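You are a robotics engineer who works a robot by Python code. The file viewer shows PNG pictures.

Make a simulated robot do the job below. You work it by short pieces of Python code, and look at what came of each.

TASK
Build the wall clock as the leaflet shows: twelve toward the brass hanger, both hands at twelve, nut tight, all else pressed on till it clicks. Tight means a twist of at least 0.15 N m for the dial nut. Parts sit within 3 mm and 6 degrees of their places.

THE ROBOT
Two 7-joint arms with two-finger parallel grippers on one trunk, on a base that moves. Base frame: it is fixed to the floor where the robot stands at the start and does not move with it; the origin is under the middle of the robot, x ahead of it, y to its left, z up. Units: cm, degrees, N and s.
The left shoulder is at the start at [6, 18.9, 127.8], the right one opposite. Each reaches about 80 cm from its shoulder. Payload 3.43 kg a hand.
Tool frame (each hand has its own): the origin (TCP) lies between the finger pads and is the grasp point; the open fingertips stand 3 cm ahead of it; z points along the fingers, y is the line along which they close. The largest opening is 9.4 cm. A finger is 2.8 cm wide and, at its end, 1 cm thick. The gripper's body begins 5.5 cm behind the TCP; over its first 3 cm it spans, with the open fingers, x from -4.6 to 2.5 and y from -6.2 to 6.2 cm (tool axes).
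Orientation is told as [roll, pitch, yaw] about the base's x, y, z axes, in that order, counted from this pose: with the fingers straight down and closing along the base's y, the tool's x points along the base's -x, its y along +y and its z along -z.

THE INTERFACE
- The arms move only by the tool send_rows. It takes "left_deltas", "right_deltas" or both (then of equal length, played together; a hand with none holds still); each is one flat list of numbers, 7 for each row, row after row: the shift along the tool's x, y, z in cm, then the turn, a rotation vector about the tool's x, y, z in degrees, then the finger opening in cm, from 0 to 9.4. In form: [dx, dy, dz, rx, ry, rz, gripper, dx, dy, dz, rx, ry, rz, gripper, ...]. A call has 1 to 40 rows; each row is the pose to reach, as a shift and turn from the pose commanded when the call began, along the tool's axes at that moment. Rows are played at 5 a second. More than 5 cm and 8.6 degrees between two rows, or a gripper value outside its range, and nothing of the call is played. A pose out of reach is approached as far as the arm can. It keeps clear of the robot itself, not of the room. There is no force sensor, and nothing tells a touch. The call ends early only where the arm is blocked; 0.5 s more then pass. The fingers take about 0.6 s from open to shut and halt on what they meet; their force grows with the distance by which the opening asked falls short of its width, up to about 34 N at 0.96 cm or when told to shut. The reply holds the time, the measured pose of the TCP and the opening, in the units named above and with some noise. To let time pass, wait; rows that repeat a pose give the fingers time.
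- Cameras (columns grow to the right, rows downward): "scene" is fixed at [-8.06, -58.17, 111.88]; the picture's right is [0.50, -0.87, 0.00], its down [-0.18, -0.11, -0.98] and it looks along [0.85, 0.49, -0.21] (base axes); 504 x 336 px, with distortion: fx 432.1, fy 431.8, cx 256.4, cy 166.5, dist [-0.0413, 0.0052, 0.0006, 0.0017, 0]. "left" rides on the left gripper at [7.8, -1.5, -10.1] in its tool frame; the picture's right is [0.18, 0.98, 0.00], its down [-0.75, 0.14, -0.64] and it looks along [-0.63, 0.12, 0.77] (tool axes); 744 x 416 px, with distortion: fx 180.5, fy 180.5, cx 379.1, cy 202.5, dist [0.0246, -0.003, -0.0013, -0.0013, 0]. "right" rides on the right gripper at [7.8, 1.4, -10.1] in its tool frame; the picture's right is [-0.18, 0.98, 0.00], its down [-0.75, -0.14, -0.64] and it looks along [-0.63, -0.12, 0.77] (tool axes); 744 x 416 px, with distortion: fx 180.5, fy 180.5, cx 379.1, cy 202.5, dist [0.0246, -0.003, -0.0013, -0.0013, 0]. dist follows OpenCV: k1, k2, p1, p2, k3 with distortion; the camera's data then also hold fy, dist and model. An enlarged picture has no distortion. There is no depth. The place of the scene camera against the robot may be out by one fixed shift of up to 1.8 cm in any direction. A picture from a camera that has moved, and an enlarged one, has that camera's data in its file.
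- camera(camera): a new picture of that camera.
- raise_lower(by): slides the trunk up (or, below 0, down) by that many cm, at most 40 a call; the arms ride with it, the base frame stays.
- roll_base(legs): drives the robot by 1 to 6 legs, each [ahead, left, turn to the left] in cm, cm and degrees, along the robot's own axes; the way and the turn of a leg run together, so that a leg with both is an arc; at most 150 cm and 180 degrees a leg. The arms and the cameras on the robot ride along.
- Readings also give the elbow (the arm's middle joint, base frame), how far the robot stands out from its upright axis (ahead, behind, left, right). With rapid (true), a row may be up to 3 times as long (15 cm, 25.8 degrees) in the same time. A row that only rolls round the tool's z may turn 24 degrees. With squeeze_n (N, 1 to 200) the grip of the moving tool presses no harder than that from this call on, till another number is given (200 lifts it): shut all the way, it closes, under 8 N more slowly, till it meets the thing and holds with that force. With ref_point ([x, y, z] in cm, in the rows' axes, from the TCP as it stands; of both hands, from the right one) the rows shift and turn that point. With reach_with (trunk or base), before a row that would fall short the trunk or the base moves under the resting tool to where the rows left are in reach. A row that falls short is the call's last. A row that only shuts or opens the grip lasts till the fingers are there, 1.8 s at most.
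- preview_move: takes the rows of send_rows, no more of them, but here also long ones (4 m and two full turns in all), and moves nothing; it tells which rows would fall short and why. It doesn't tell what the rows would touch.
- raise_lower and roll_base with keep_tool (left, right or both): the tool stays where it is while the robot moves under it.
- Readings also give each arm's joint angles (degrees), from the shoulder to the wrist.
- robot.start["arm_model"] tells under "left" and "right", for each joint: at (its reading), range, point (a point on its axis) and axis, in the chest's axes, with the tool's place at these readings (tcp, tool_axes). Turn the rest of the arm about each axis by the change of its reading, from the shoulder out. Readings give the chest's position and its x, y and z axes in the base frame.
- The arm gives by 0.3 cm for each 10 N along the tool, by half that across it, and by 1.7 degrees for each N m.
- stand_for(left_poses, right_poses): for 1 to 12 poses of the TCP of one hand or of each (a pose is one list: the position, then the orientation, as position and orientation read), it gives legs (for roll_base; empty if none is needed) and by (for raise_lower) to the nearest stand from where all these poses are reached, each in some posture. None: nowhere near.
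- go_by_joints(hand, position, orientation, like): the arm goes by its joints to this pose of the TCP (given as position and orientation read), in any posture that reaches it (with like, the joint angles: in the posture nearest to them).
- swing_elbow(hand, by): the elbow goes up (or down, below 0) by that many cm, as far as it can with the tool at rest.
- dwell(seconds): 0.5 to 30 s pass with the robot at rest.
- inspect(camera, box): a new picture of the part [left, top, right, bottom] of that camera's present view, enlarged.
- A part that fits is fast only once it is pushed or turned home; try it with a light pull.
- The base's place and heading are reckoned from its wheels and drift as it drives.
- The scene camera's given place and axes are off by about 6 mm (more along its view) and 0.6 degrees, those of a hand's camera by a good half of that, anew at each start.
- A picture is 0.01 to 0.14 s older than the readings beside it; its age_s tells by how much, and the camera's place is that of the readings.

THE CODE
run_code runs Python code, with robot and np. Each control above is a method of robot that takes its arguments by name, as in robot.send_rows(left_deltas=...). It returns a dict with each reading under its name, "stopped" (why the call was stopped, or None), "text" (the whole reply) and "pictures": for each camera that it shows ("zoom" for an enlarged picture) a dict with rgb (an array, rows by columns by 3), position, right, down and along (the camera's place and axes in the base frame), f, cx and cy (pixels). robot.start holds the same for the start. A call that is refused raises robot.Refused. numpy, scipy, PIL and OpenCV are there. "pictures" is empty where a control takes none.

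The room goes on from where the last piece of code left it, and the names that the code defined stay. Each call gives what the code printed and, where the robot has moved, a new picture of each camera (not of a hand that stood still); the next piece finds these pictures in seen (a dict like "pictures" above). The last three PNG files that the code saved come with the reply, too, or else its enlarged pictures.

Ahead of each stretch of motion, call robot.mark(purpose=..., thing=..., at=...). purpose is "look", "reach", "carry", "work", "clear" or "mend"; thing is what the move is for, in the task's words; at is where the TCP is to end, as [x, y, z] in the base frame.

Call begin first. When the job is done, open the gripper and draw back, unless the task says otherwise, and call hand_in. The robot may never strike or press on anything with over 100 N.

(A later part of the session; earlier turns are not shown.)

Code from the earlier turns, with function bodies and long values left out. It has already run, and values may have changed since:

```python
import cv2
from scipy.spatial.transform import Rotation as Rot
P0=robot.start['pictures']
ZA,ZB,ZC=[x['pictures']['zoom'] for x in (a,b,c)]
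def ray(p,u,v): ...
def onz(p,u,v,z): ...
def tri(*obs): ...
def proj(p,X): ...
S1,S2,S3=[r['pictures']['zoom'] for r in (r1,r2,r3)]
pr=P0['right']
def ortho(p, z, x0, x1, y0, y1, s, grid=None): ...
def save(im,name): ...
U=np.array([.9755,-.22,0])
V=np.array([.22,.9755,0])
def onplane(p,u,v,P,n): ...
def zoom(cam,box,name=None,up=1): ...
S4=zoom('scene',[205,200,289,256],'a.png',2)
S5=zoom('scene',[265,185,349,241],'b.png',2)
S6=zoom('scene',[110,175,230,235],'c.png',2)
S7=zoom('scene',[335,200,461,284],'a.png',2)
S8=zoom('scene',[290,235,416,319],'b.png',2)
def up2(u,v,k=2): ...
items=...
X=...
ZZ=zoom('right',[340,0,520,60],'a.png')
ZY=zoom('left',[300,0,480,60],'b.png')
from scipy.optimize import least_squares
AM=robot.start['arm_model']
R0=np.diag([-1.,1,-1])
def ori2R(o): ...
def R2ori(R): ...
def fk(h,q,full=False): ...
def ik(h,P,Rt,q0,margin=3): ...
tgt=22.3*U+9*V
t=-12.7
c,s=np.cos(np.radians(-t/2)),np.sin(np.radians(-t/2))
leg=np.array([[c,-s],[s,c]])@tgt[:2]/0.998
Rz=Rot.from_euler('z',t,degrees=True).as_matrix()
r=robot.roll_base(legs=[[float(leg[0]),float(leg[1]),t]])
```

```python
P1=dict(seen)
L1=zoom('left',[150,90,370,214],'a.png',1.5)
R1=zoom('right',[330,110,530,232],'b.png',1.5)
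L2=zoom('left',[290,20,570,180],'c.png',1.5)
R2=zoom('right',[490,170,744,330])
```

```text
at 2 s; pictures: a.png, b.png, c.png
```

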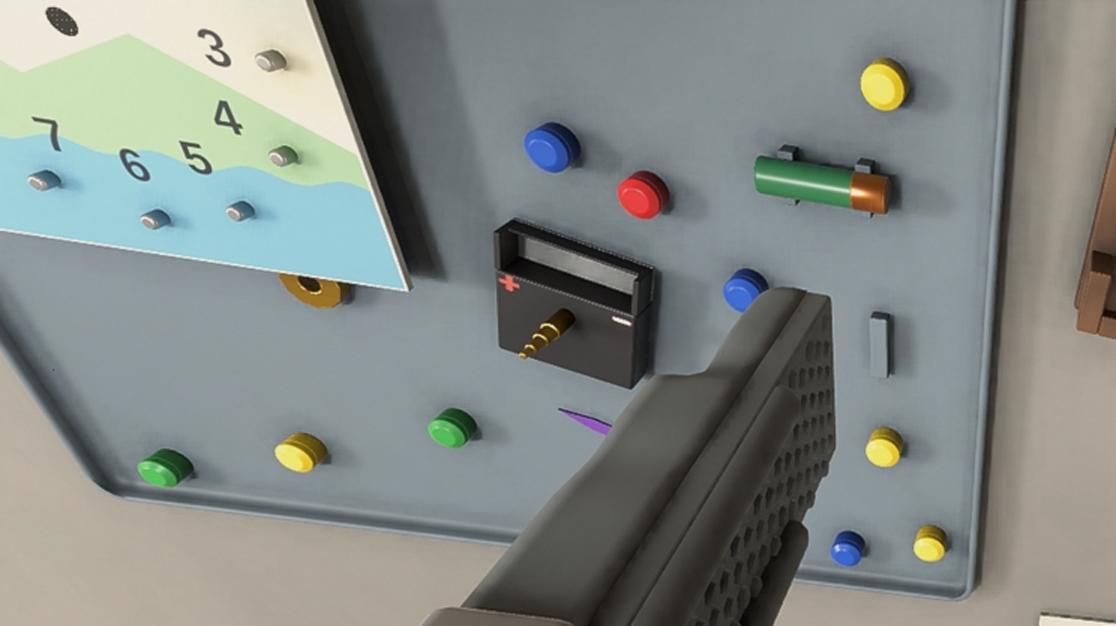

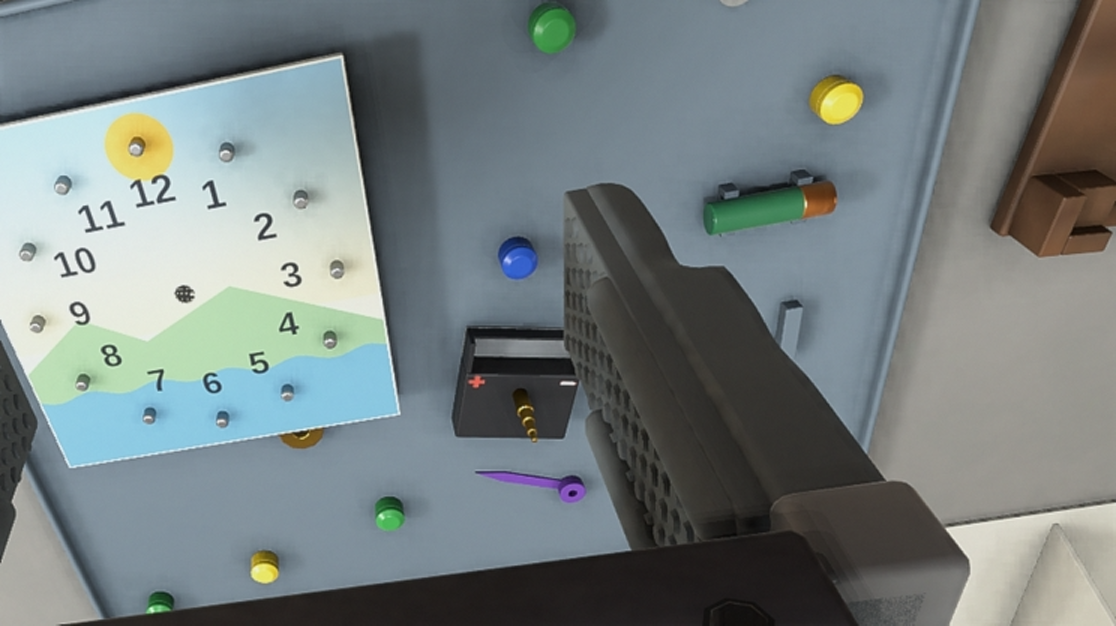

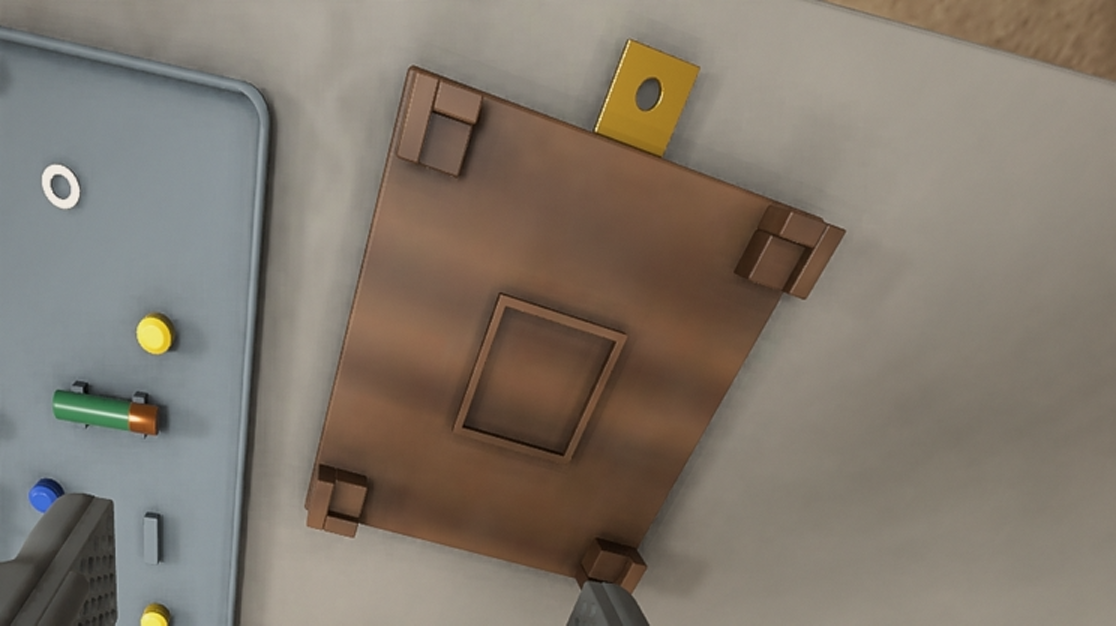

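```python
pr1=P1['right'];pl1=P1['left']
save(cv2.resize(R2['rgb'],None,fx=1.5,fy=1.5),'a.png')
L3=zoom('left',[330,195,470,255],'b.png',1.5)
print('tri tip R',tri((pr1,577,292),(S3,308,93)))
print('top corner R',tri((pr1,537,318),(S3,355,40)))
print('base corner R',tri((pl1,358,212),(S3,325,308)))
print('hanger',tri((L2,*up2(649,93,1.5)),(pr1,642,14)),tri((ZB,441,135),(ZC,378,76),(S6,*up2(135,414))))
print('dial hole',tri((L1,*up2(62,21,1.5)),(R1,*up2(184,294,1.5))))
print('y1',tri((L1,*up2(883,84,1.5)),(R1,*up2(838,101,1.5))))
print('b2',tri((L1,*up2(545,148,1.5)),(R1,*up2(518,261,1.5))))
print('tip',tri((L1,*up2(522,356,1.5)),(R1,*up2(533,440,1.5))),tri((L1,*up2(522,356,1.5)),(R1,*up2(533,440,1.5)),(S5,*up2(515,176))))
print('hand tip',tri((L1,*up2(559,409,1.5)),(R1,*up2(475,472,1.5))))
```

```text
tri tip R (array([ 99.36,  -0.5 , 100.55]), [0.28, 0.28])
top corner R (array([ 86.55, -12.64, 107.2 ]), [0.52, 0.52])
base corner R (array([93.45, -5.97, 80.05]), [0.06, 0.06])
hanger (array([57.39, 14.05, 79.63]), [0.19, 0.19]) (array([57.63, 13.66, 80.27]), [0.26, 0.47, 0.25])
dial hole (array([ 61.22, -35.66,  82.77]), [0.15, 0.15])
y1 (array([65.05, -8.34, 80.58]), [0.03, 0.03])
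b2 (array([ 66.5 , -21.96,  81.07]), [0.12, 0.12])
tip (array([ 73.14, -23.86,  85.28]), [0.2, 0.2]) (array([ 73.08, -23.85,  85.51]), [0.14, 0.29, 0.19])
hand tip (array([ 78.48, -27.44,  79.97]), [0.21, 0.21])
at 2 s; pictures: a.png, b.png
```

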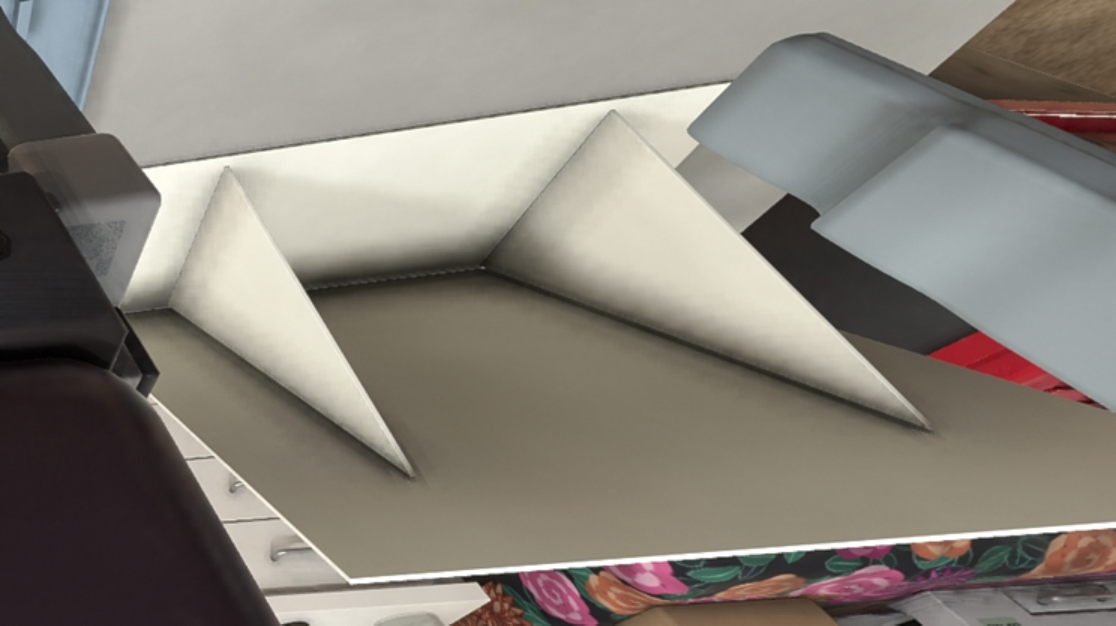

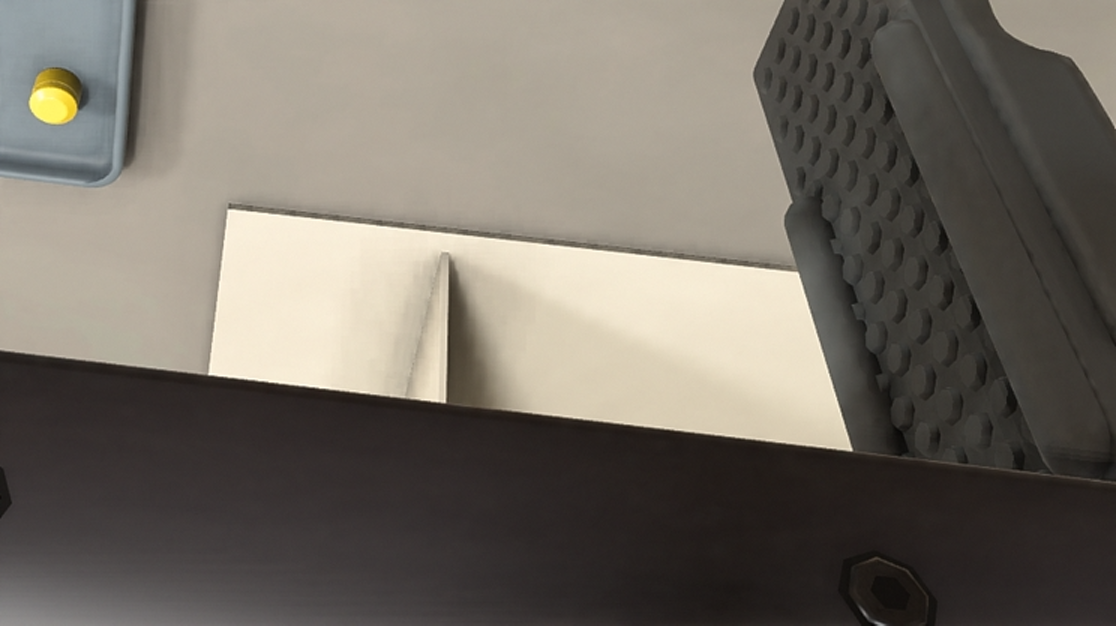

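```python
for nm,X in [('top R',tri((R2,*up2(350,581,1.5)),(S3,355,40))),('tipR',tri((R2,*up2(415,477,1.5)),(S3,308,93))),('footR',tri((R2,*up2(170,308,1.5)),(S3,372,263))),('footL',tri((R2,*up2(483,267,1.5)),(S3,215,235))),('nearR',tri((R2,*up2(228,167,1.5)),(S3,268,293),(L3,*up2(445,253,1.5))))]:
    print(nm,X,round(X[0]@U,1),round(X[0]@V,1))
# gripper mask in the left picture
mask=np.zeros((416,744),np.uint8)
cv2.fillPoly(mask,[np.array([(130,416),(165,350),(225,280),(205,255),(225,220),(245,205),(275,165),(302,143),(322,146),(320,190),(305,222),(432,238),(422,195),(433,166),(450,168),(470,200),(490,238),(512,255),(520,300),(560,360),(590,416)])],1)
def chest(r):
    return np.array(r['chest position']),np.array(r['chest axes'])
print(chest(r))
```

```text
top R (array([ 95.35,  -7.67, 106.14]), [0.33, 0.33]) 94.7 13.5
tipR (array([ 99.78,  -0.31, 100.52]), [0.24, 0.24]) 97.4 21.6
footR (array([112.21,  -2.17,  80.28]), [0.18, 0.18]) 109.9 22.6
footL (array([116.34,  21.6 ,  80.32]), [0.07, 0.07]) 108.7 46.7
nearR (array([96.19,  2.13, 79.72]), [0.36, 0.2, 0.19]) 93.4 23.2
(array([ 24.  ,   3.91, 127.71]), array([[ 9.733e-01, -2.295e-01, -2.900e-03],
       [ 2.295e-01,  9.733e-01,  3.000e-04],
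       [ 2.700e-03, -1.000e-03,  1.000e+00]]))
at 2 s; pictures: none, as the robot has not moved
```

```python
Cp,Cax=chest(r);Rc=Cax.T
def tool_of(r,h): return np.array(r[h+'_position'],float),ori2R(r[h+'_orientation'])
CAMT={}
for h in('left','right'):
    P,R=tool_of(robot.start,h);p=P0[h]
    CAMT[h]=(R.T@(np.array(p['position'])-P),R.T@np.array([p['right'],p['down'],p['along']]).T)
    print(h,CAMT[h][0].round(2),CAMT[h][1].T.round(3))
def camat(h,P,R):
    t,M=CAMT[h];W=R@M
    return dict(position=P+R@t,right=W[:,0],down=W[:,1],along=W[:,2],f=180.5,fy=180.5,cx=379.1,cy=202.5,dist=np.array([0.0246,-0.003,-0.0013,-0.0013,0]))
Z=np.array([0,0,1.])
bup=(-15.5*U+26*Z);bl=np.linalg.norm(bup);bup/=bl
BP=np.array([109.5*U+80*Z+v*V+s*bup for v in (15,35,55) for s in (1.5,15,29)])
sd=cv2.distanceTransform(np.pad(1-mask,1),cv2.DIST_L2,5)[1:-1,1:-1]-cv2.distanceTransform(mask,cv2.DIST_L2,5)
from scipy.ndimage import map_coordinates
from scipy.optimize import minimize,differential_evolution
q0=np.array(r['left_joint angles'])
def evalq(x,verbose=False):
    q=x[:7];P,R=fk('left',q);P=Cp+Rc@P+x[7]*Z;R=Rc@R
    c=camat('left',P,R)
    if (((BP-c['position'])@c['along'])<3).any(): return 100
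    uv=proj(c,BP);res=np.linalg.norm(proj(c,BP+bup)-uv,axis=1)*6
    nb=np.cross(V,bup);nb*=np.sign(nb[2])
    if (c['position']-BP[0])@nb<2: return 50-(c['position']-BP[0])@nb
    cl=np.clip(uv,0,[743,415]);vis=map_coordinates(sd,[cl[:,1],cl[:,0]],order=1)-np.linalg.norm(uv-cl,axis=1)
    pen=np.clip(6-vis,0,None).sum()*.05+max(0,116-(P+3*R[:,2])[2])
    trav=np.abs(q-q0)[4:].sum()
    if verbose: print('q',q.round(0),'dz',x[7].round(1),'P',P.round(1),'uv',round(P@U,1),round(P@V,1),'ori',R2ori(R).round(0),'res',res.round(0),'vis',vis.round(0))
    return -res.min()+pen+W*trav
rg=np.array(AM['left']['range'])
import time
for W,dzmax in ((0.01,0.01),(0.01,14),(0.04,14)):
    bnds=[(-40,40),(30,120),(-20,30),(8,60),(-158,158),(-110,50),(-166,166),(0,dzmax)]
    s=differential_evolution(evalq,bnds,maxiter=70,popsize=10,seed=1,polish=False)
    evalq(s.x,True)
```

```text
left [  7.79  -1.52 -10.  ] [[ 0.185  0.983  0.001]
 [-0.752  0.143 -0.643]
 [-0.632  0.118  0.766]]
right [  7.79   1.5  -10.09] [[-0.183  0.983 -0.   ]
 [-0.754 -0.141 -0.641]
 [-0.63  -0.117  0.767]]
q [-19.  73. -11.  48.  74. -42.  -0.] dz 0.0 P [102.9  -6.5 129.6] uv 101.8 16.3 ori [-85. -25.  96.] res [73. 69. 36. 31. 37. 44. 22. 24. 26.] vis [  9.  28. 112.  24.  71.  93. 102.  58.  13.]
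q [-26.  95.   1.  11.  95. -19. -46.] dz 12.1 P [ 97.4 -22.3 122.7] uv 99.9 -0.3 ori [-65. -44.  53.] res [23. 38. 75. 26. 36. 56. 24. 31. 43.] vis [ 16.   6. -13.  37.  34.  28.  48.  47.  33.]
q [-21.  78.  16.  20.  59. -20.   2.] dz 7.5 P [100.6 -16.5 121.4] uv 101.8 6.0 ori [-74. -33.  65.] res [21. 37. 84. 24. 34. 52. 21. 28. 37.] vis [  7.   5.   2.  83.  96.  60. 104.  64.  14.]
at 2 s; pictures: none, as the robot has not moved
```

```python
def evalq(x,verbose=False):
    q=x[:7];P,R=fk('left',q);P=Cp+Rc@P+x[7]*Z;R=Rc@R
    c=camat('left',P,R);c['dist']=None
    dd=(BP-c['position']);cosang=dd@c['along']/np.linalg.norm(dd,axis=1)
    if cosang.min()<.3: return 200-100*cosang.min()
    uv=proj(c,BP);res=np.linalg.norm(proj(c,BP+bup)-uv,axis=1)*6
    uv=(uv-[379,202])*1.04+[379,202]
    nb=np.cross(V,bup);nb*=np.sign(nb[2])
    if (c['position']-BP[0])@nb<2: return 50-(c['position']-BP[0])@nb
    cl=np.clip(uv,0,[743,415]);vis=map_coordinates(sd,[cl[:,1],cl[:,0]],order=1)-np.linalg.norm(uv-cl,axis=1)
    pen=np.clip(6-vis,0,None).sum()*.1+max(0,116-(P+3*R[:,2])[2])
    trav=np.abs(q-q0)[4:].sum()
    if verbose: print('q',q.round(0),'dz',x[7].round(1),'P',P.round(1),'uv',round(P@U,1),round(P@V,1),'cam',(c['position']@np.array([U,V,Z]).T).round(0),'ori',R2ori(R).round(0),'res',res.round(0),'vis',vis.round(0))
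    return -res.min()+pen+W*trav
sols=[]
for W,dzmax,seed in ((0.005,0.01,1),(0.005,14,2),(0.03,14,3),(0.03,0.01,4)):
    bnds=[(-40,40),(30,120),(-20,30),(8,60),(-158,158),(-110,50),(-166,166),(0,dzmax)]
    s=differential_evolution(evalq,bnds,maxiter=90,popsize=10,seed=seed,polish=False)
    evalq(s.x,True);sols.append(s.x)
```

```text
q [-17.  85. -14.  24. 132. -94.  21.] dz 0.0 P [ 90.4   5.6 118.4] uv 86.9 25.3 cam [ 94.  19. 127.] ori [-49.   7. 166.] res [19. 29. 53. 20. 27. 38. 19. 23. 30.] vis [11. 38. 86. 12. 40. 79.  8. 27. 53.]
q [-10.  85.  -4.  18. 137. -86.  17.] dz 8.6 P [ 93.   10.5 120.7] uv 88.4 30.7 cam [ 95.  25. 130.] ori [-42.   5. 167.] res [19. 30. 53. 19. 25. 37. 18. 23. 30.] vis [13. 24. 43. 17. 51. 70.  8. 32. 64.]
q [-31.  99.  -6.  21.  93. -83.  22.] dz 5.6 P [ 90.5  -6.  116.9] uv 89.6 14.0 cam [ 90.   1. 119.] ori [-84.  -1. 131.] res [42. 51. 62. 25. 27. 30. 17. 18. 19.] vis [  5.  83.  74. 105.  46.   6.  39.  10.  30.]
q [-26.  63.  22.  21.  82. -22. -21.] dz 0.0 P [ 97.3 -21.2 123.7] uv 99.6 0.7 cam [ 89.  -6. 123.] ori [-75. -34.  64.] res [20. 32. 58. 21. 29. 42. 19. 24. 32.] vis [ 37.  44.  56.  91. 104.  58. 101.  64.  17.]
at 2 s; pictures: none, as the robot has not moved
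```

```python
def evalq(x,verbose=False):
    q=x[:7];P,R=fk('left',q);P=Cp+Rc@P+x[7]*Z;R=Rc@R
    c=camat('left',P,R);c['dist']=None
    dd=(BP-c['position']);cosang=dd@c['along']/np.linalg.norm(dd,axis=1)
    if cosang.min()<.3: return 200-100*cosang.min()
    uv=proj(c,BP);J=np.stack([proj(c,BP+bup*.1)-uv,proj(c,BP+V*.1)-uv],2)*60
    res=np.linalg.svd(J,compute_uv=False)[:,1]
    uv=(uv-[379,202])*1.04+[379,202]
    nb=np.cross(V,bup);nb*=np.sign(nb[2])
    if (c['position']-BP[0])@nb<2: return 50-(c['position']-BP[0])@nb
    cl=np.clip(uv,0,[743,415]);vis=map_coordinates(sd,[cl[:,1],cl[:,0]],order=1)-np.linalg.norm(uv-cl,axis=1)
    pen=np.clip(6-vis,0,None).sum()*.1+max(0,116-(P+3*R[:,2])[2])
    trav=np.abs(q-q0)[4:].sum()
    if verbose: print('q',q.round(0),'dz',x[7].round(1),'P',P.round(1),'uv',round(P@U,1),round(P@V,1),'cam',(c['position']@np.array([U,V,Z]).T).round(0),'ori',R2ori(R).round(0),'res',res.round(0),'vis',vis.round(0))
    return -res.min()-.1*res.mean()+pen+W*trav
sols=[]
for W,dzmax,seed in ((0.003,0.01,1),(0.003,14,2),(0.02,14,3),(0.02,0.01,4)):
    bnds=[(-40,40),(30,120),(-20,30),(8,60),(-158,158),(-110,50),(-166,166),(0,dzmax)]
    s=differential_evolution(evalq,bnds,maxiter=90,popsize=10,seed=seed,polish=False)
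    evalq(s.x,True);sols.append(s.x)
```

```text
q [   8.   81.  -11.   19. -146. -102.  -56.] dz 0.0 P [ 87.5   4.9 119.4] uv 84.3 24.0 cam [ 92.  25. 130.] ori [ 29.  22. 121.] res [12. 18. 30. 13. 20. 34. 13. 19. 31.] vis [  4.  15.  32. 102. 127.  68.   9.   9.   7.]
q [   6.   82.   -8.   15.  142. -101.   25.] dz 13.9 P [ 90.1  26.7 132.4] uv 82.1 45.8 cam [ 90.  45. 142.] ori [ -38.    7. -160.] res [15. 19. 25. 15. 19. 27. 15. 19. 26.] vis [  5.  26.  56.  69.  99. 126.   8.  22.  40.]
q [  8.  63. -10.  37.  63.  46.  19.] dz 11.1 P [102.8   2.  149.9] uv 99.8 24.6 cam [ 88.  23. 155.] ori [-71.  -1.  42.] res [10. 17. 33. 10. 16. 33.  8. 13. 21.] vis [109.  75.   6. 119.  90.  36.  84.  86.  34.]
q [ 2. 57. -1. 32. 46. 42. 20.] dz 0.0 P [101.6  -2.5 138.2] uv 99.6 19.9 cam [ 88.  18. 142.] ori [-63. -16.  39.] res [10. 19. 45.  9. 16. 34.  7. 11. 19.] vis [ 65.  48.   8. 110.  80.  16. 104.  74.  18.]
at 2 s; pictures: none, as the robot has not moved
```

```python
from scipy.spatial.transform import Slerp
CMD={};GR={'left':9.4,'right':9.4};LAST=[r]
def sync(r,hs=('left','right')):
    for h in hs: CMD[h]=tool_of(r,h)
sync(r)
def plan(h,wps,smooth=1.6):
    """wps: (P,R,g,v) ; v cm per row. Returns list of (P,R,g)."""
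    P,R=CMD[h];g=GR[h];Ps=[P];Rs=[R];gs=[g];ts=[0.]
    for w in wps:
        P2=Ps[-1] if w[0] is None else np.array(w[0],float);R2=Rs[-1] if w[1] is None else w[1];g2=gs[-1] if w[2] is None else w[2];v=w[3] if len(w)>3 else 4.
        ang=np.degrees(Rot.from_matrix(Rs[-1].T@R2).magnitude())
        dt=max(np.linalg.norm(P2-Ps[-1])/v,ang/7.8,abs(g2-gs[-1])/3.,.05)
        Ps.append(P2);Rs.append(R2);gs.append(g2);ts.append(ts[-1]+dt)
    ts=np.array(ts);T=ts[-1];n=int(np.ceil(T+smooth-1e-6));n=max(n,1)
    ts=ts*(n-smooth)/T if n>smooth else ts*0.5/T
    sl=Slerp(ts,Rot.from_matrix(np.array(Rs)));Ps=np.array(Ps);out=[]
    for k in range(1,n+1):
        tt=np.clip(np.linspace(k-smooth,k,15),0,ts[-1])
        if k==n: tt=tt*0+ts[-1]
        out.append((np.array([np.interp(tt,ts,Ps[:,i]).mean() for i in range(3)]),sl(tt).mean().as_matrix(),float(np.interp(tt,ts,gs).mean())))
    return out
def rows_of(h,poses):
    P,R=CMD[h];rows=[]
    for p,Rr,g in poses:
        rows+=list(R.T@(p-P))+list(np.degrees(Rot.from_matrix(R.T@Rr).as_rotvec()))+[float(np.clip(g,0,9.4))]
    return [float(x) for x in rows]
def show(r,hs=('left','right')):
    for h in hs:
        P=np.array(r[h+'_position'])
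        print(h,P,r[h+'_orientation'],'open',r[h+'_opening'],'err',(P-CMD[h][0]).round(2),'rot err',np.degrees(Rot.from_matrix(ori2R(r[h+'_orientation'])@CMD[h][1].T).as_rotvec()).round(1),'q',r[h+'_joint angles'])
    print('t',r['time'],'stopped',r['stopped'],'chest',r['chest position'])
def play(left=None,right=None,quiet=False,**kw):
    d={h:list(p) for h,p in(('left',left),('right',right)) if p}
    n=max(len(p) for p in d.values())
    for h in d: d[h]+= [d[h][-1]]*(n-len(d[h]))
    for i in range(0,n,40):
        r=robot.send_rows(**{h+'_deltas':rows_of(h,p[i:i+40]) for h,p in d.items()},**kw)
        for h,p in d.items():
            e=p[i:i+40][-1];CMD[h]=(e[0],e[1]);GR[h]=e[2]
        LAST[0]=r
        if r['stopped']: print('STOPPED',r['text']);break
    if not quiet: show(r,list(d))
    return r
def prev(left=None,right=None):
    d={h:list(p) for h,p in(('left',left),('right',right)) if p}
    n=max(len(p) for p in d.values())
    for h in d: d[h]+= [d[h][-1]]*(n-len(d[h]))
    print(n,'rows:',robot.preview_move(**{h+'_deltas':rows_of(h,p[:40]) for h,p in d.items()})['text'])
x=np.array([4,58,-3,33,52,43,20,0.]);evalq(x,True)
Pk,Rk=fk('left',x[:7]);Pk=Cp+Rc@Pk;Rk=Rc@Rk
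pl_=plan('left',[(Pk,Rk,9.4,4)])
prev(left=pl_)
```

```text
q [ 4. 58. -3. 33. 52. 43. 20.] dz 0.0 P [102.   -1.2 138.6] uv 99.8 21.2 cam [ 88.  19. 143.] ori [-66. -10.  41.] res [10. 18. 41.  9. 15. 33.  7. 11. 19.] vis [ 93.  78.  18. 121.  93.  35.  99.  96.  23.]
14 rows: every row is in reach
at 2 s; pictures: scene
```

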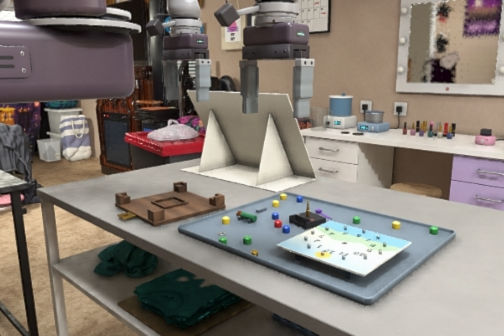

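```python
robot.mark(purpose='look',thing='the leaflet',at=list(Pk.round(1)))
r=play(left=pl_)
pl2=robot.camera(camera='left')['pictures']['left']
cor=np.array([109.5*U+80*Z+v*V+s*bup for v in (14,56) for s in (0,30.5)])
print(proj(pl2,cor))
```

```text
left [101.8   -1.22 139.03] [-66.6, -9.9, 40.6] open 9.37 err [-0.18  0.02  0.39] rot err [-0.3 -0.   0. ] q [4.1, 58.1, -6.3, 37.4, 53.3, 42.3, 18.5]
t 6.2 stopped None chest [23.96, 4.06, 127.78]
[[617.62412081  89.62453309]
 [735.46237508  22.80827512]
 [617.05990382 272.29911549]
 [700.91091396 407.77493459]]
at 6 s; pictures: scene, left
```

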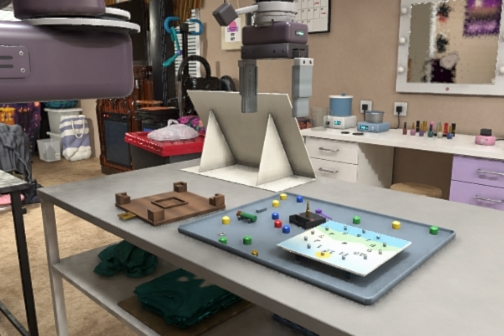

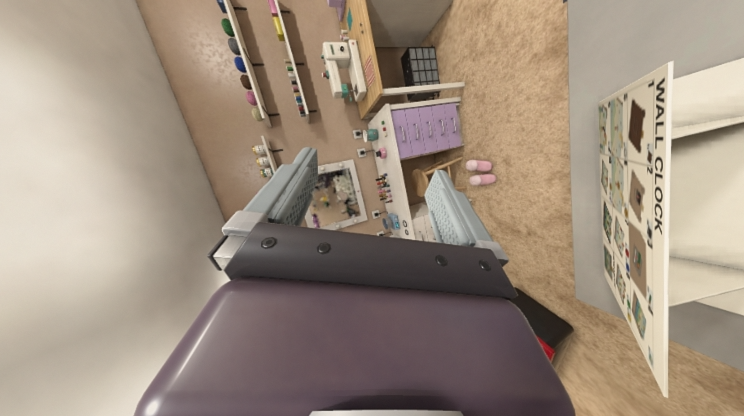

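```python
def und(p,uv):
    out=[]
    for u,v in uv:
        o,d=ray(p,u,v);out.append(d)
    return np.array(out)
def tiles(cam,x0,y0,x1,y1,w=124,h=69):
    T=[]
    for y in np.arange(y0,y1,h-12):
        for x in np.arange(x0,x1,w-14):
            xx=min(x,744-w);yy=min(y,416-h)
            T.append(robot.inspect(camera=cam,box=[int(xx),int(yy),int(xx+w),int(yy+h)])['pictures']['zoom'])
    return T
def mosaic(T,pts,shape):
    acc=np.zeros(shape+(3,));ws=np.zeros(shape)+1e-9
    for t in T:
        uv=proj(t,pts).astype(np.float32).reshape(shape+(2,));Hh,Ww=t['rgb'].shape[:2]
        w=np.clip(np.minimum(np.minimum(uv[...,0],Ww-1-uv[...,0]),np.minimum(uv[...,1],Hh-1-uv[...,1]))-2,0,30)
        acc+=cv2.remap(np.ascontiguousarray(t['rgb']),uv[...,0],uv[...,1],cv2.INTER_CUBIC)*w[...,None];ws+=w
    return (acc/ws[...,None]).clip(0,255).astype(np.uint8)
TL=tiles('left',580,55,690,400)
print(len(TL),TL[0]['f'],TL[3]['f'],TL[0]['rgb'].shape)
def rectify(T,p,quad,Wd=1680,Hd=1200):
    D=und(p,quad);M=np.array([p['right'],p['down'],p['along']]);n=D@M.T;n=n[:,:2]/n[:,2:]
    Hm=cv2.getPerspectiveTransform(np.float32([(0,0),(Wd,0),(Wd,Hd),(0,Hd)]),np.float32(n*1000))
    X,Y=np.meshgrid(np.arange(-20,Wd+20),np.arange(-20,Hd+20));g=np.stack([X.ravel(),Y.ravel(),np.ones(X.size)],1)@Hm.T
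    g=np.c_[g[:,:2]/g[:,2:]/1000,np.ones(len(g))]@M+np.array(p['position'])
    return mosaic(T,g,X.shape)
LF=rectify(TL,pl2,[(673,61),(668,395),(604,287),(598,101)])
save(LF,'a.png')
```

```text
7 1108.6 1116.6 (417, 744, 3)
at 6 s; pictures: a.png
```

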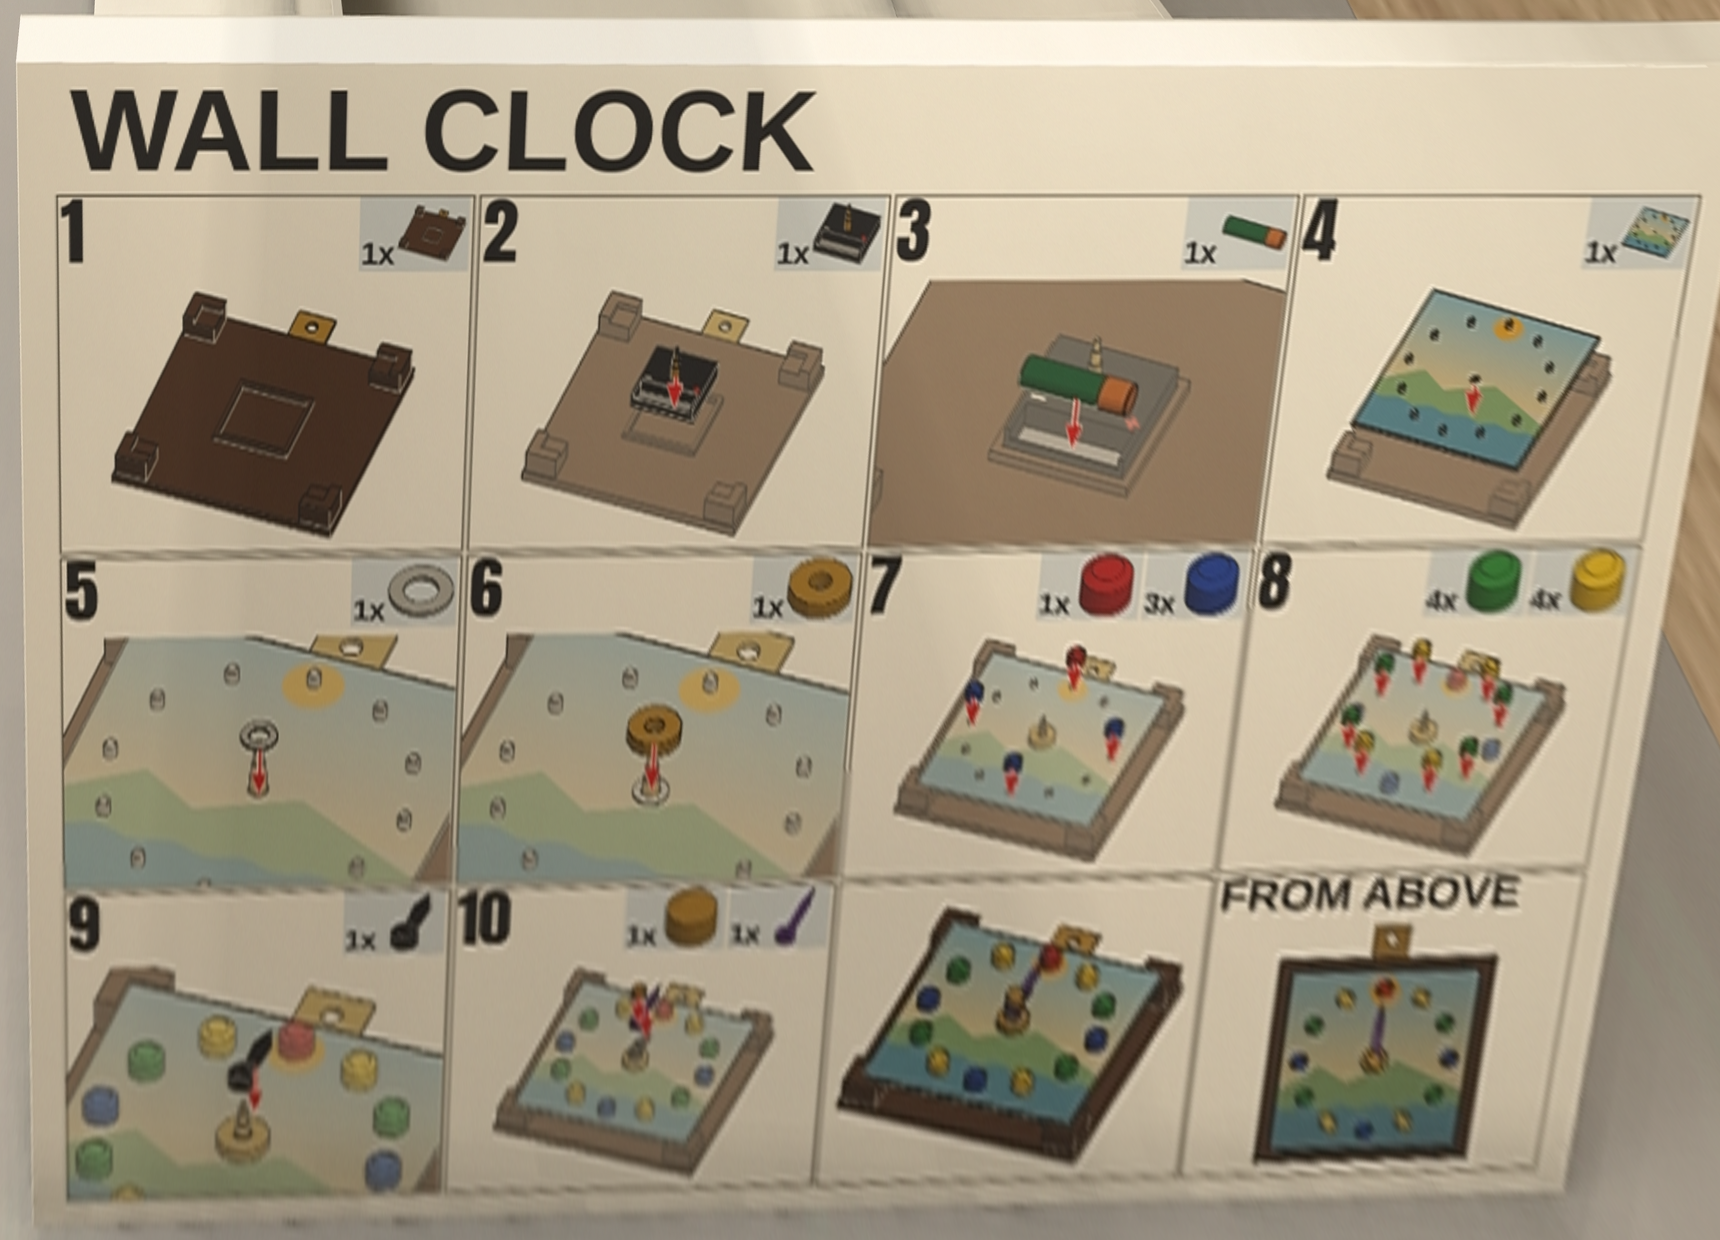

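```python
def gam(im,g=.45): return (255*(im/255.)**g).astype(np.uint8)
save(gam(cv2.resize(S8['rgb'],None,fx=2,fy=2)),'a.png')
z=zoom('right',[270,40,540,240]);save(gam(cv2.resize(z['rgb'],None,fx=1.8,fy=1.8,interpolation=cv2.INTER_CUBIC),.7),'b.png')
save(cv2.resize(LF[540:1240,40:900],None,fx=1.6,fy=1.6,interpolation=cv2.INTER_CUBIC),'c.png')
```

```text
at 6 s; pictures: a.png, b.png, c.png
```

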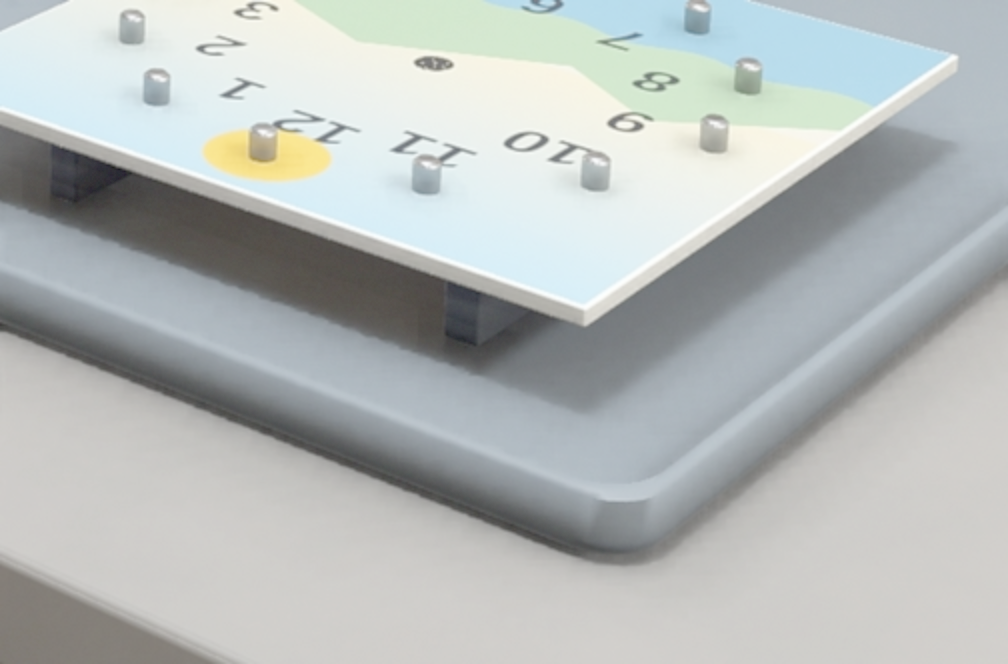

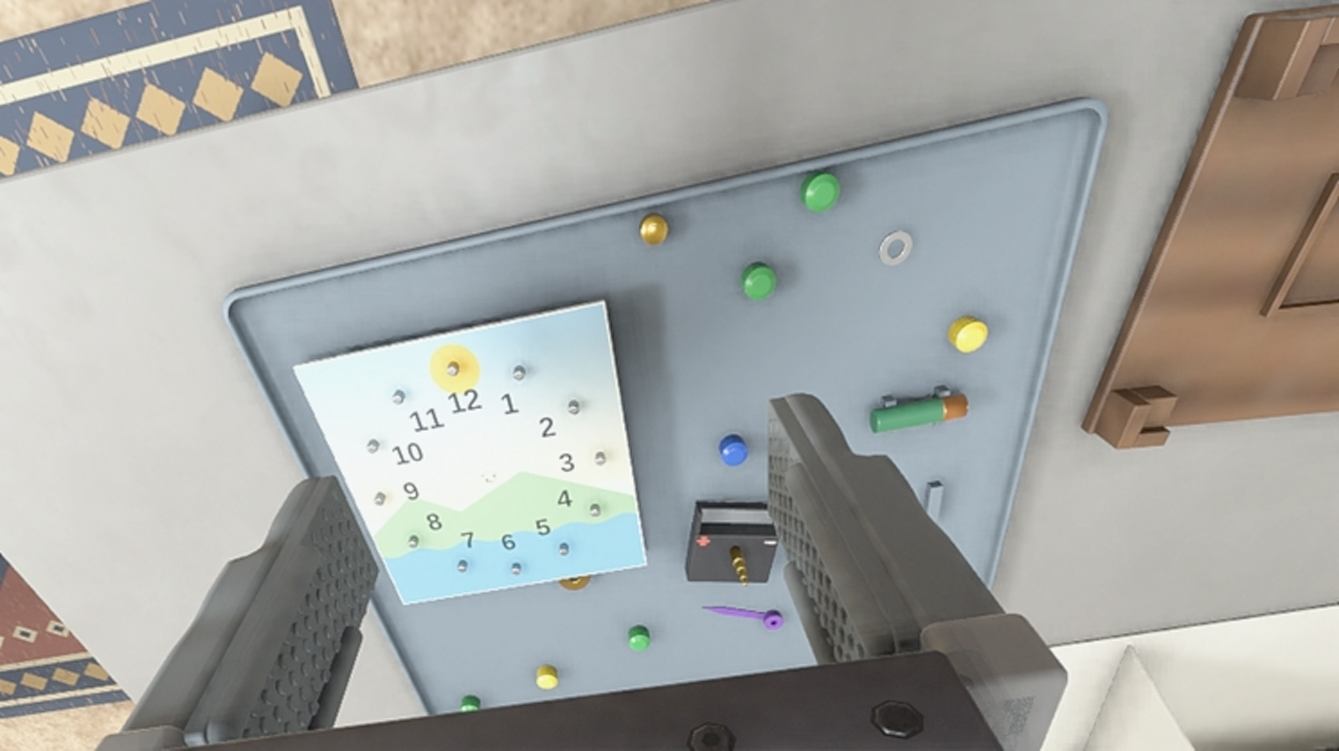

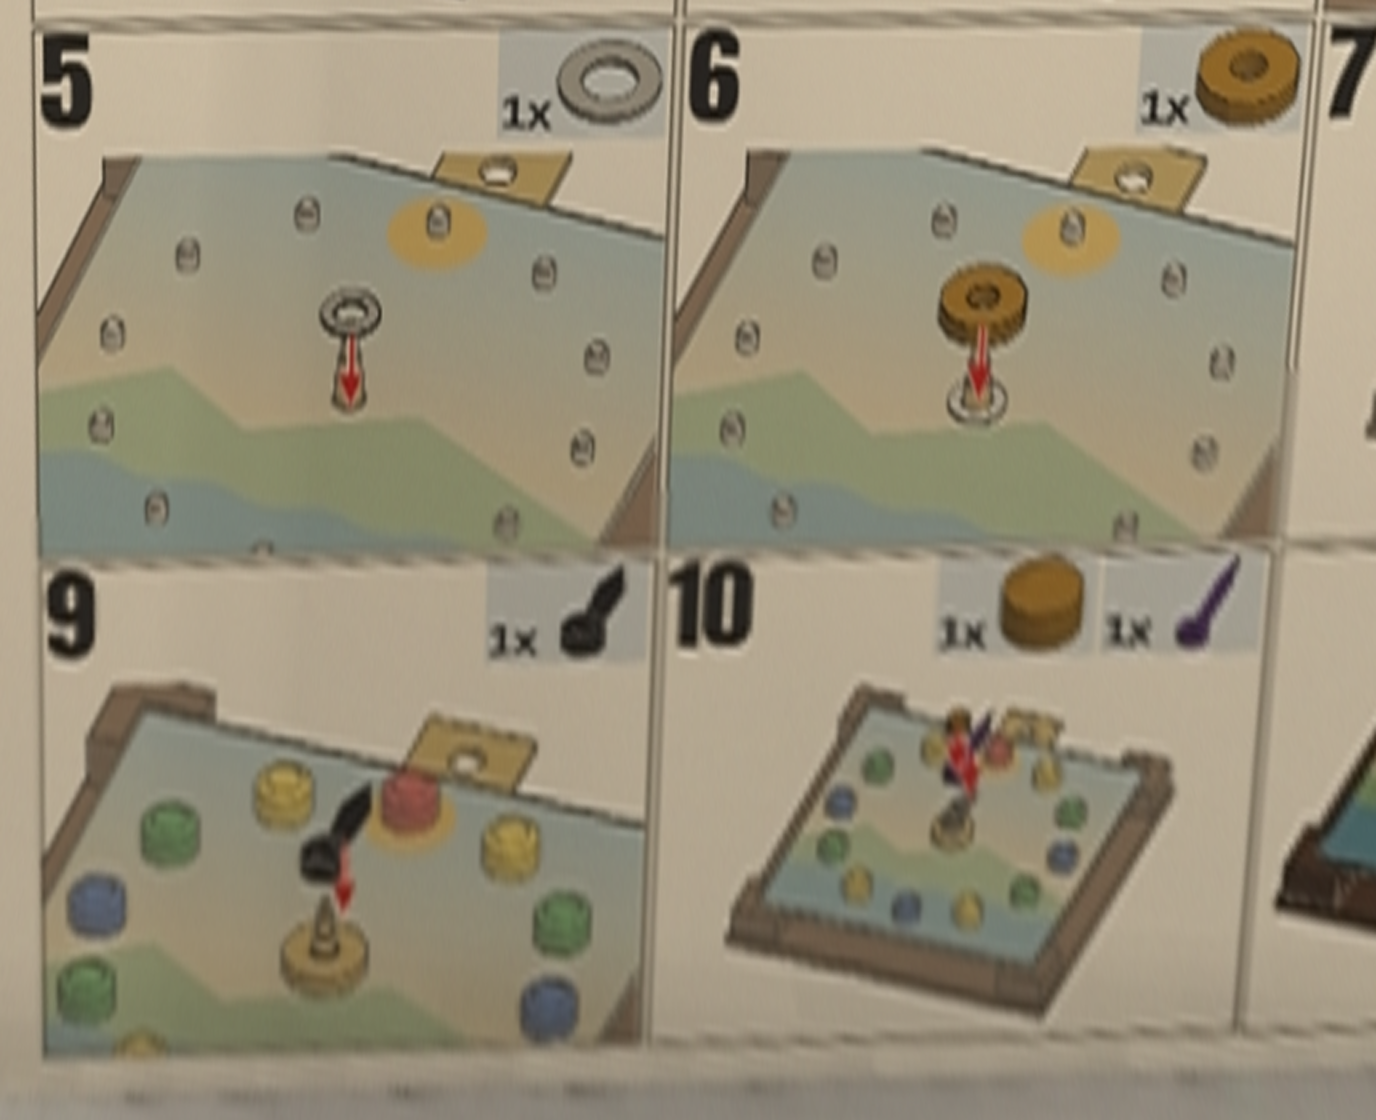

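```python
def uvz(X): X=np.array(X);return np.array([X@U,X@V,X[2]]).round(2)
def W3(u,v,z): return u*U+v*V+z*Z
k=lambda u,v:up2(u,v,1.5)
A=tri((L1,*k(499,348)),(R1,*k(455,436)));B=tri((L1,*k(631,387)),(R1,*k(564,438)))
print(A,B,np.linalg.norm(A[0]-B[0]))
def rot_ortho(p,z,u0,u1,v0,v1,s,grid=1):
    # picture: right=+v, down=+u (as the hand cameras see it)
    H=int((u1-u0)*s);Wd=int((v1-v0)*s)
    uu,vv=np.meshgrid(u0+np.arange(H)/s,v0+np.arange(Wd)/s,indexing='ij')
    pts=uu.reshape(-1,1)*U+vv.reshape(-1,1)*V+z*Z
    im=mosaic(p if isinstance(p,list) else [p],pts,(H,Wd))
    if grid:
        for u in np.arange(np.ceil(u0/grid)*grid,u1,grid):
            rr=int(round((u-u0)*s));cv2.line(im,(0,rr),(8,rr),(255,255,0),1);cv2.putText(im,'%g'%u,(10,rr+4),0,.4,(255,0,0),1)
        for v in np.arange(np.ceil(v0/grid)*grid,v1,grid):
            cc=int(round((v-v0)*s));cv2.line(im,(cc,0),(cc,8),(255,255,0),1);cv2.putText(im,'%g'%v,(cc-8,20),0,.4,(255,0,0),1)
    return im
save(np.hstack([rot_ortho(L1,81.7,68,88,-14,4,35,2),rot_ortho(R1,81.7,68,88,-14,4,35,2)]),'a.png')
save(rot_ortho(L2,80.9,50,77,13,38,35,2),'b.png')
save(rot_ortho(R1,82.6,57,80,-33,-10,35,2),'c.png')
```

```text
(array([ 74.43, -27.49,  81.58]), [0.23, 0.23]) (array([ 76.71, -22.48,  81.56]), [0.15, 0.15]) 5.504443659444605
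at 6 s; pictures: a.png, b.png, c.png
```

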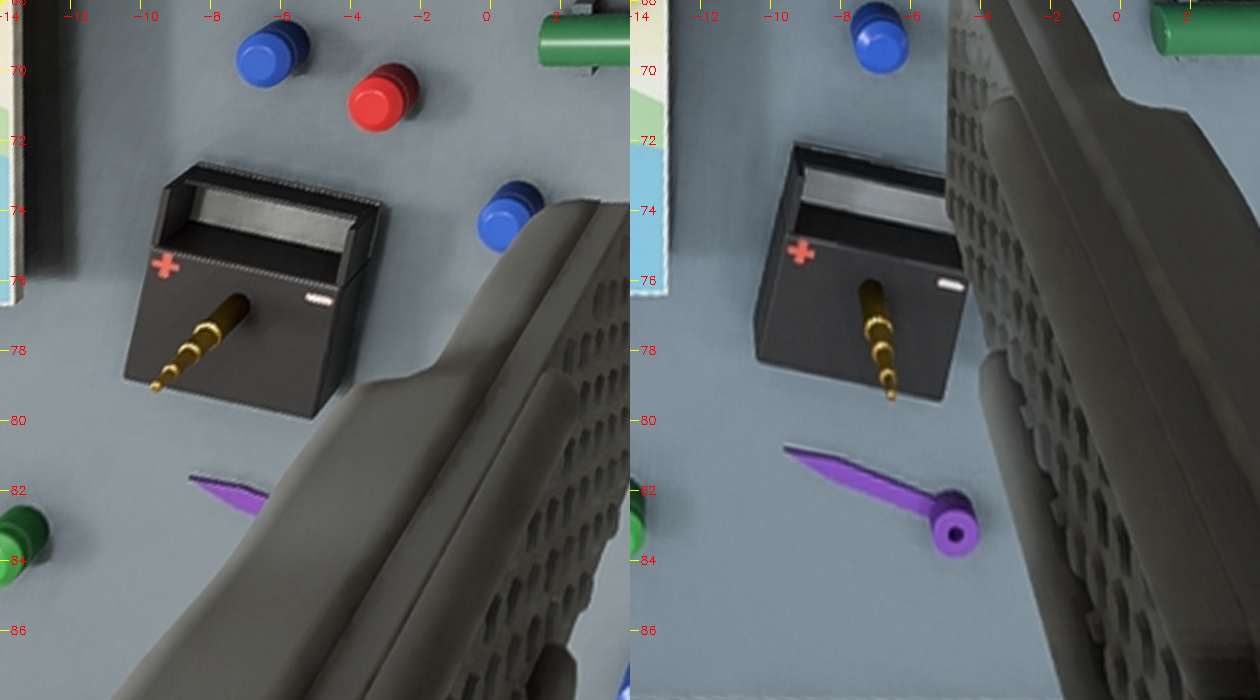

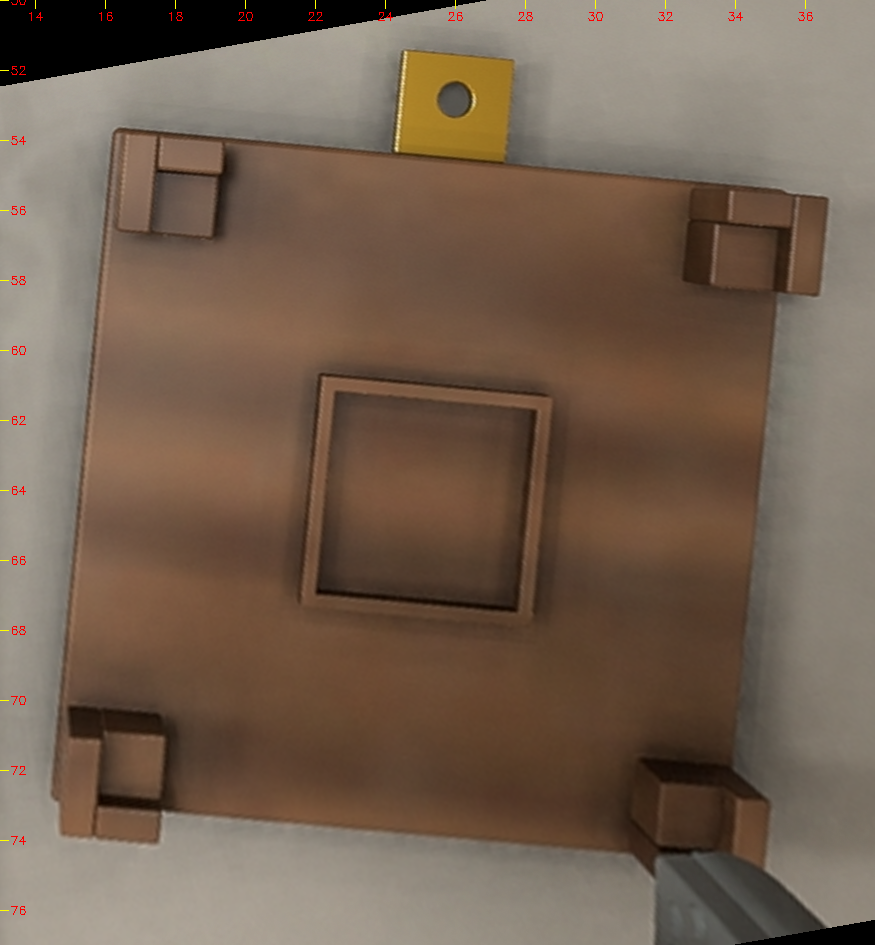

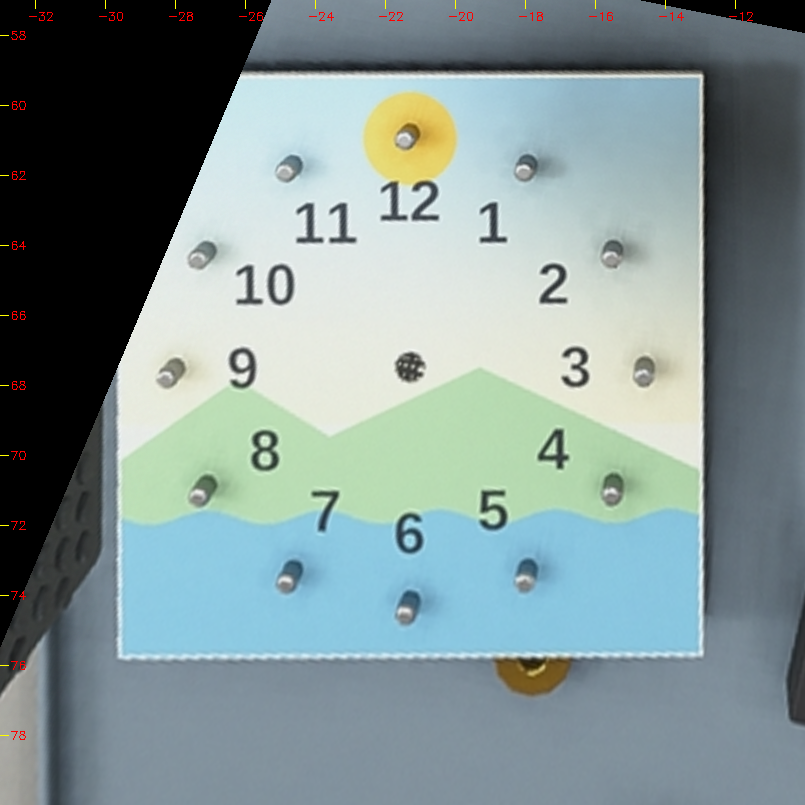

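```python
F1=zoom('scene',[215,40,335,120],'a.png',2)
F2=zoom('right',[260,130,500,262],'b.png',2)
F3=zoom('scene',[0,0,200,133],'c.png',1)
for name,h,P,ori in [('mov','right',W3(76,-7,83.5),[0,0,-24]),('place','right',W3(64,25,84.5),[0,0,162]),('brass','right',W3(56.5,-9.5,83),[0,0,-12]),('p9','right',W3(67.5,-28,85.6),[0,0,77]),('p9c','right',W3(63.5,18.3,85.6),[0,0,72]),('p3','left',W3(67.5,-14.7,85.6),[0,0,-103]),('p3c','left',W3(64.6,31.7,85.6),[0,0,-108]),('hand','right',W3(84.5,-4.5,83),[0,0,-12]),('g3','right',W3(84,-14,83),[0,0,-12])]:
    out=[]
    for dz in (-6,-10,-14,-18):
        q,e,er=ik(h,Rc.T@(P-Cp-dz*Z),Rc.T@ori2R(ori),np.array([0,60,20,60,0,40,0.]),margin=2)
        out.append((dz,round(e,2),round(er,1)))
    print(name,out,q.round(0))
```

```text
mov [(-6, np.float64(0.0), np.float64(0.0)), (-10, np.float64(0.0), np.float64(0.0)), (-14, np.float64(0.0), np.float64(0.0)), (-18, np.float64(0.0), np.float64(0.0))] [-4. 48. 22. 70.  0. 40. 15.]
place [(-6, np.float64(0.0), np.float64(0.0)), (-10, np.float64(0.0), np.float64(0.0)), (-14, np.float64(0.0), np.float64(0.0)), (-18, np.float64(0.0), np.float64(0.0))] [ -45.   51.   19.   65.   -0.   45. -130.]
brass [(-6, np.float64(0.0), np.float64(0.0)), (-10, np.float64(0.0), np.float64(0.0)), (-14, np.float64(0.0), np.float64(0.0)), (-18, np.float64(0.0), np.float64(0.0))] [ -1.  21.  38. 113.   0.   8.  -0.]
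p9 [(-6, np.float64(0.0), np.float64(0.0)), (-10, np.float64(0.0), np.float64(0.0)), (-14, np.float64(0.0), np.float64(0.0)), (-18, np.float64(0.0), np.float64(0.0))] [  24.   37.   26.   83.    0.   34. -115.]
p9c [(-6, np.float64(0.0), np.float64(0.0)), (-10, np.float64(0.0), np.float64(0.0)), (-14, np.float64(0.0), np.float64(0.0)), (-18, np.float64(0.0), np.float64(0.0))] [-39.  40.  24.  78.  -0.  37. -46.]
p3 [(-6, np.float64(0.6), np.float64(2.6)), (-10, np.float64(0.52), np.float64(2.5)), (-14, np.float64(0.57), np.float64(3.0)), (-18, np.float64(0.73), np.float64(3.9))] [-47.  76. -12.  60.  -0.  53. -43.]
p3c [(-6, np.float64(0.0), np.float64(0.0)), (-10, np.float64(0.0), np.float64(0.0)), (-14, np.float64(0.0), np.float64(0.0)), (-18, np.float64(0.0), np.float64(0.0))] [   6.   26.   32.   99.   -0.   23. -101.]
hand [(-6, np.float64(0.34), np.float64(1.4)), (-10, np.float64(0.2), np.float64(0.9)), (-14, np.float64(0.21), np.float64(1.1)), (-18, np.float64(0.34), np.float64(1.8))] [ -6.  78. -12.  59.  -0.  53.   5.]
g3 [(-6, np.float64(0.15), np.float64(0.7)), (-10, np.float64(0.04), np.float64(0.2)), (-14, np.float64(0.07), np.float64(0.4)), (-18, np.float64(0.21), np.float64(1.1))] [  4.  78. -12.  60.   0.  53.  -5.]
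at 6 s; pictures: a.png, b.png, c.png
```

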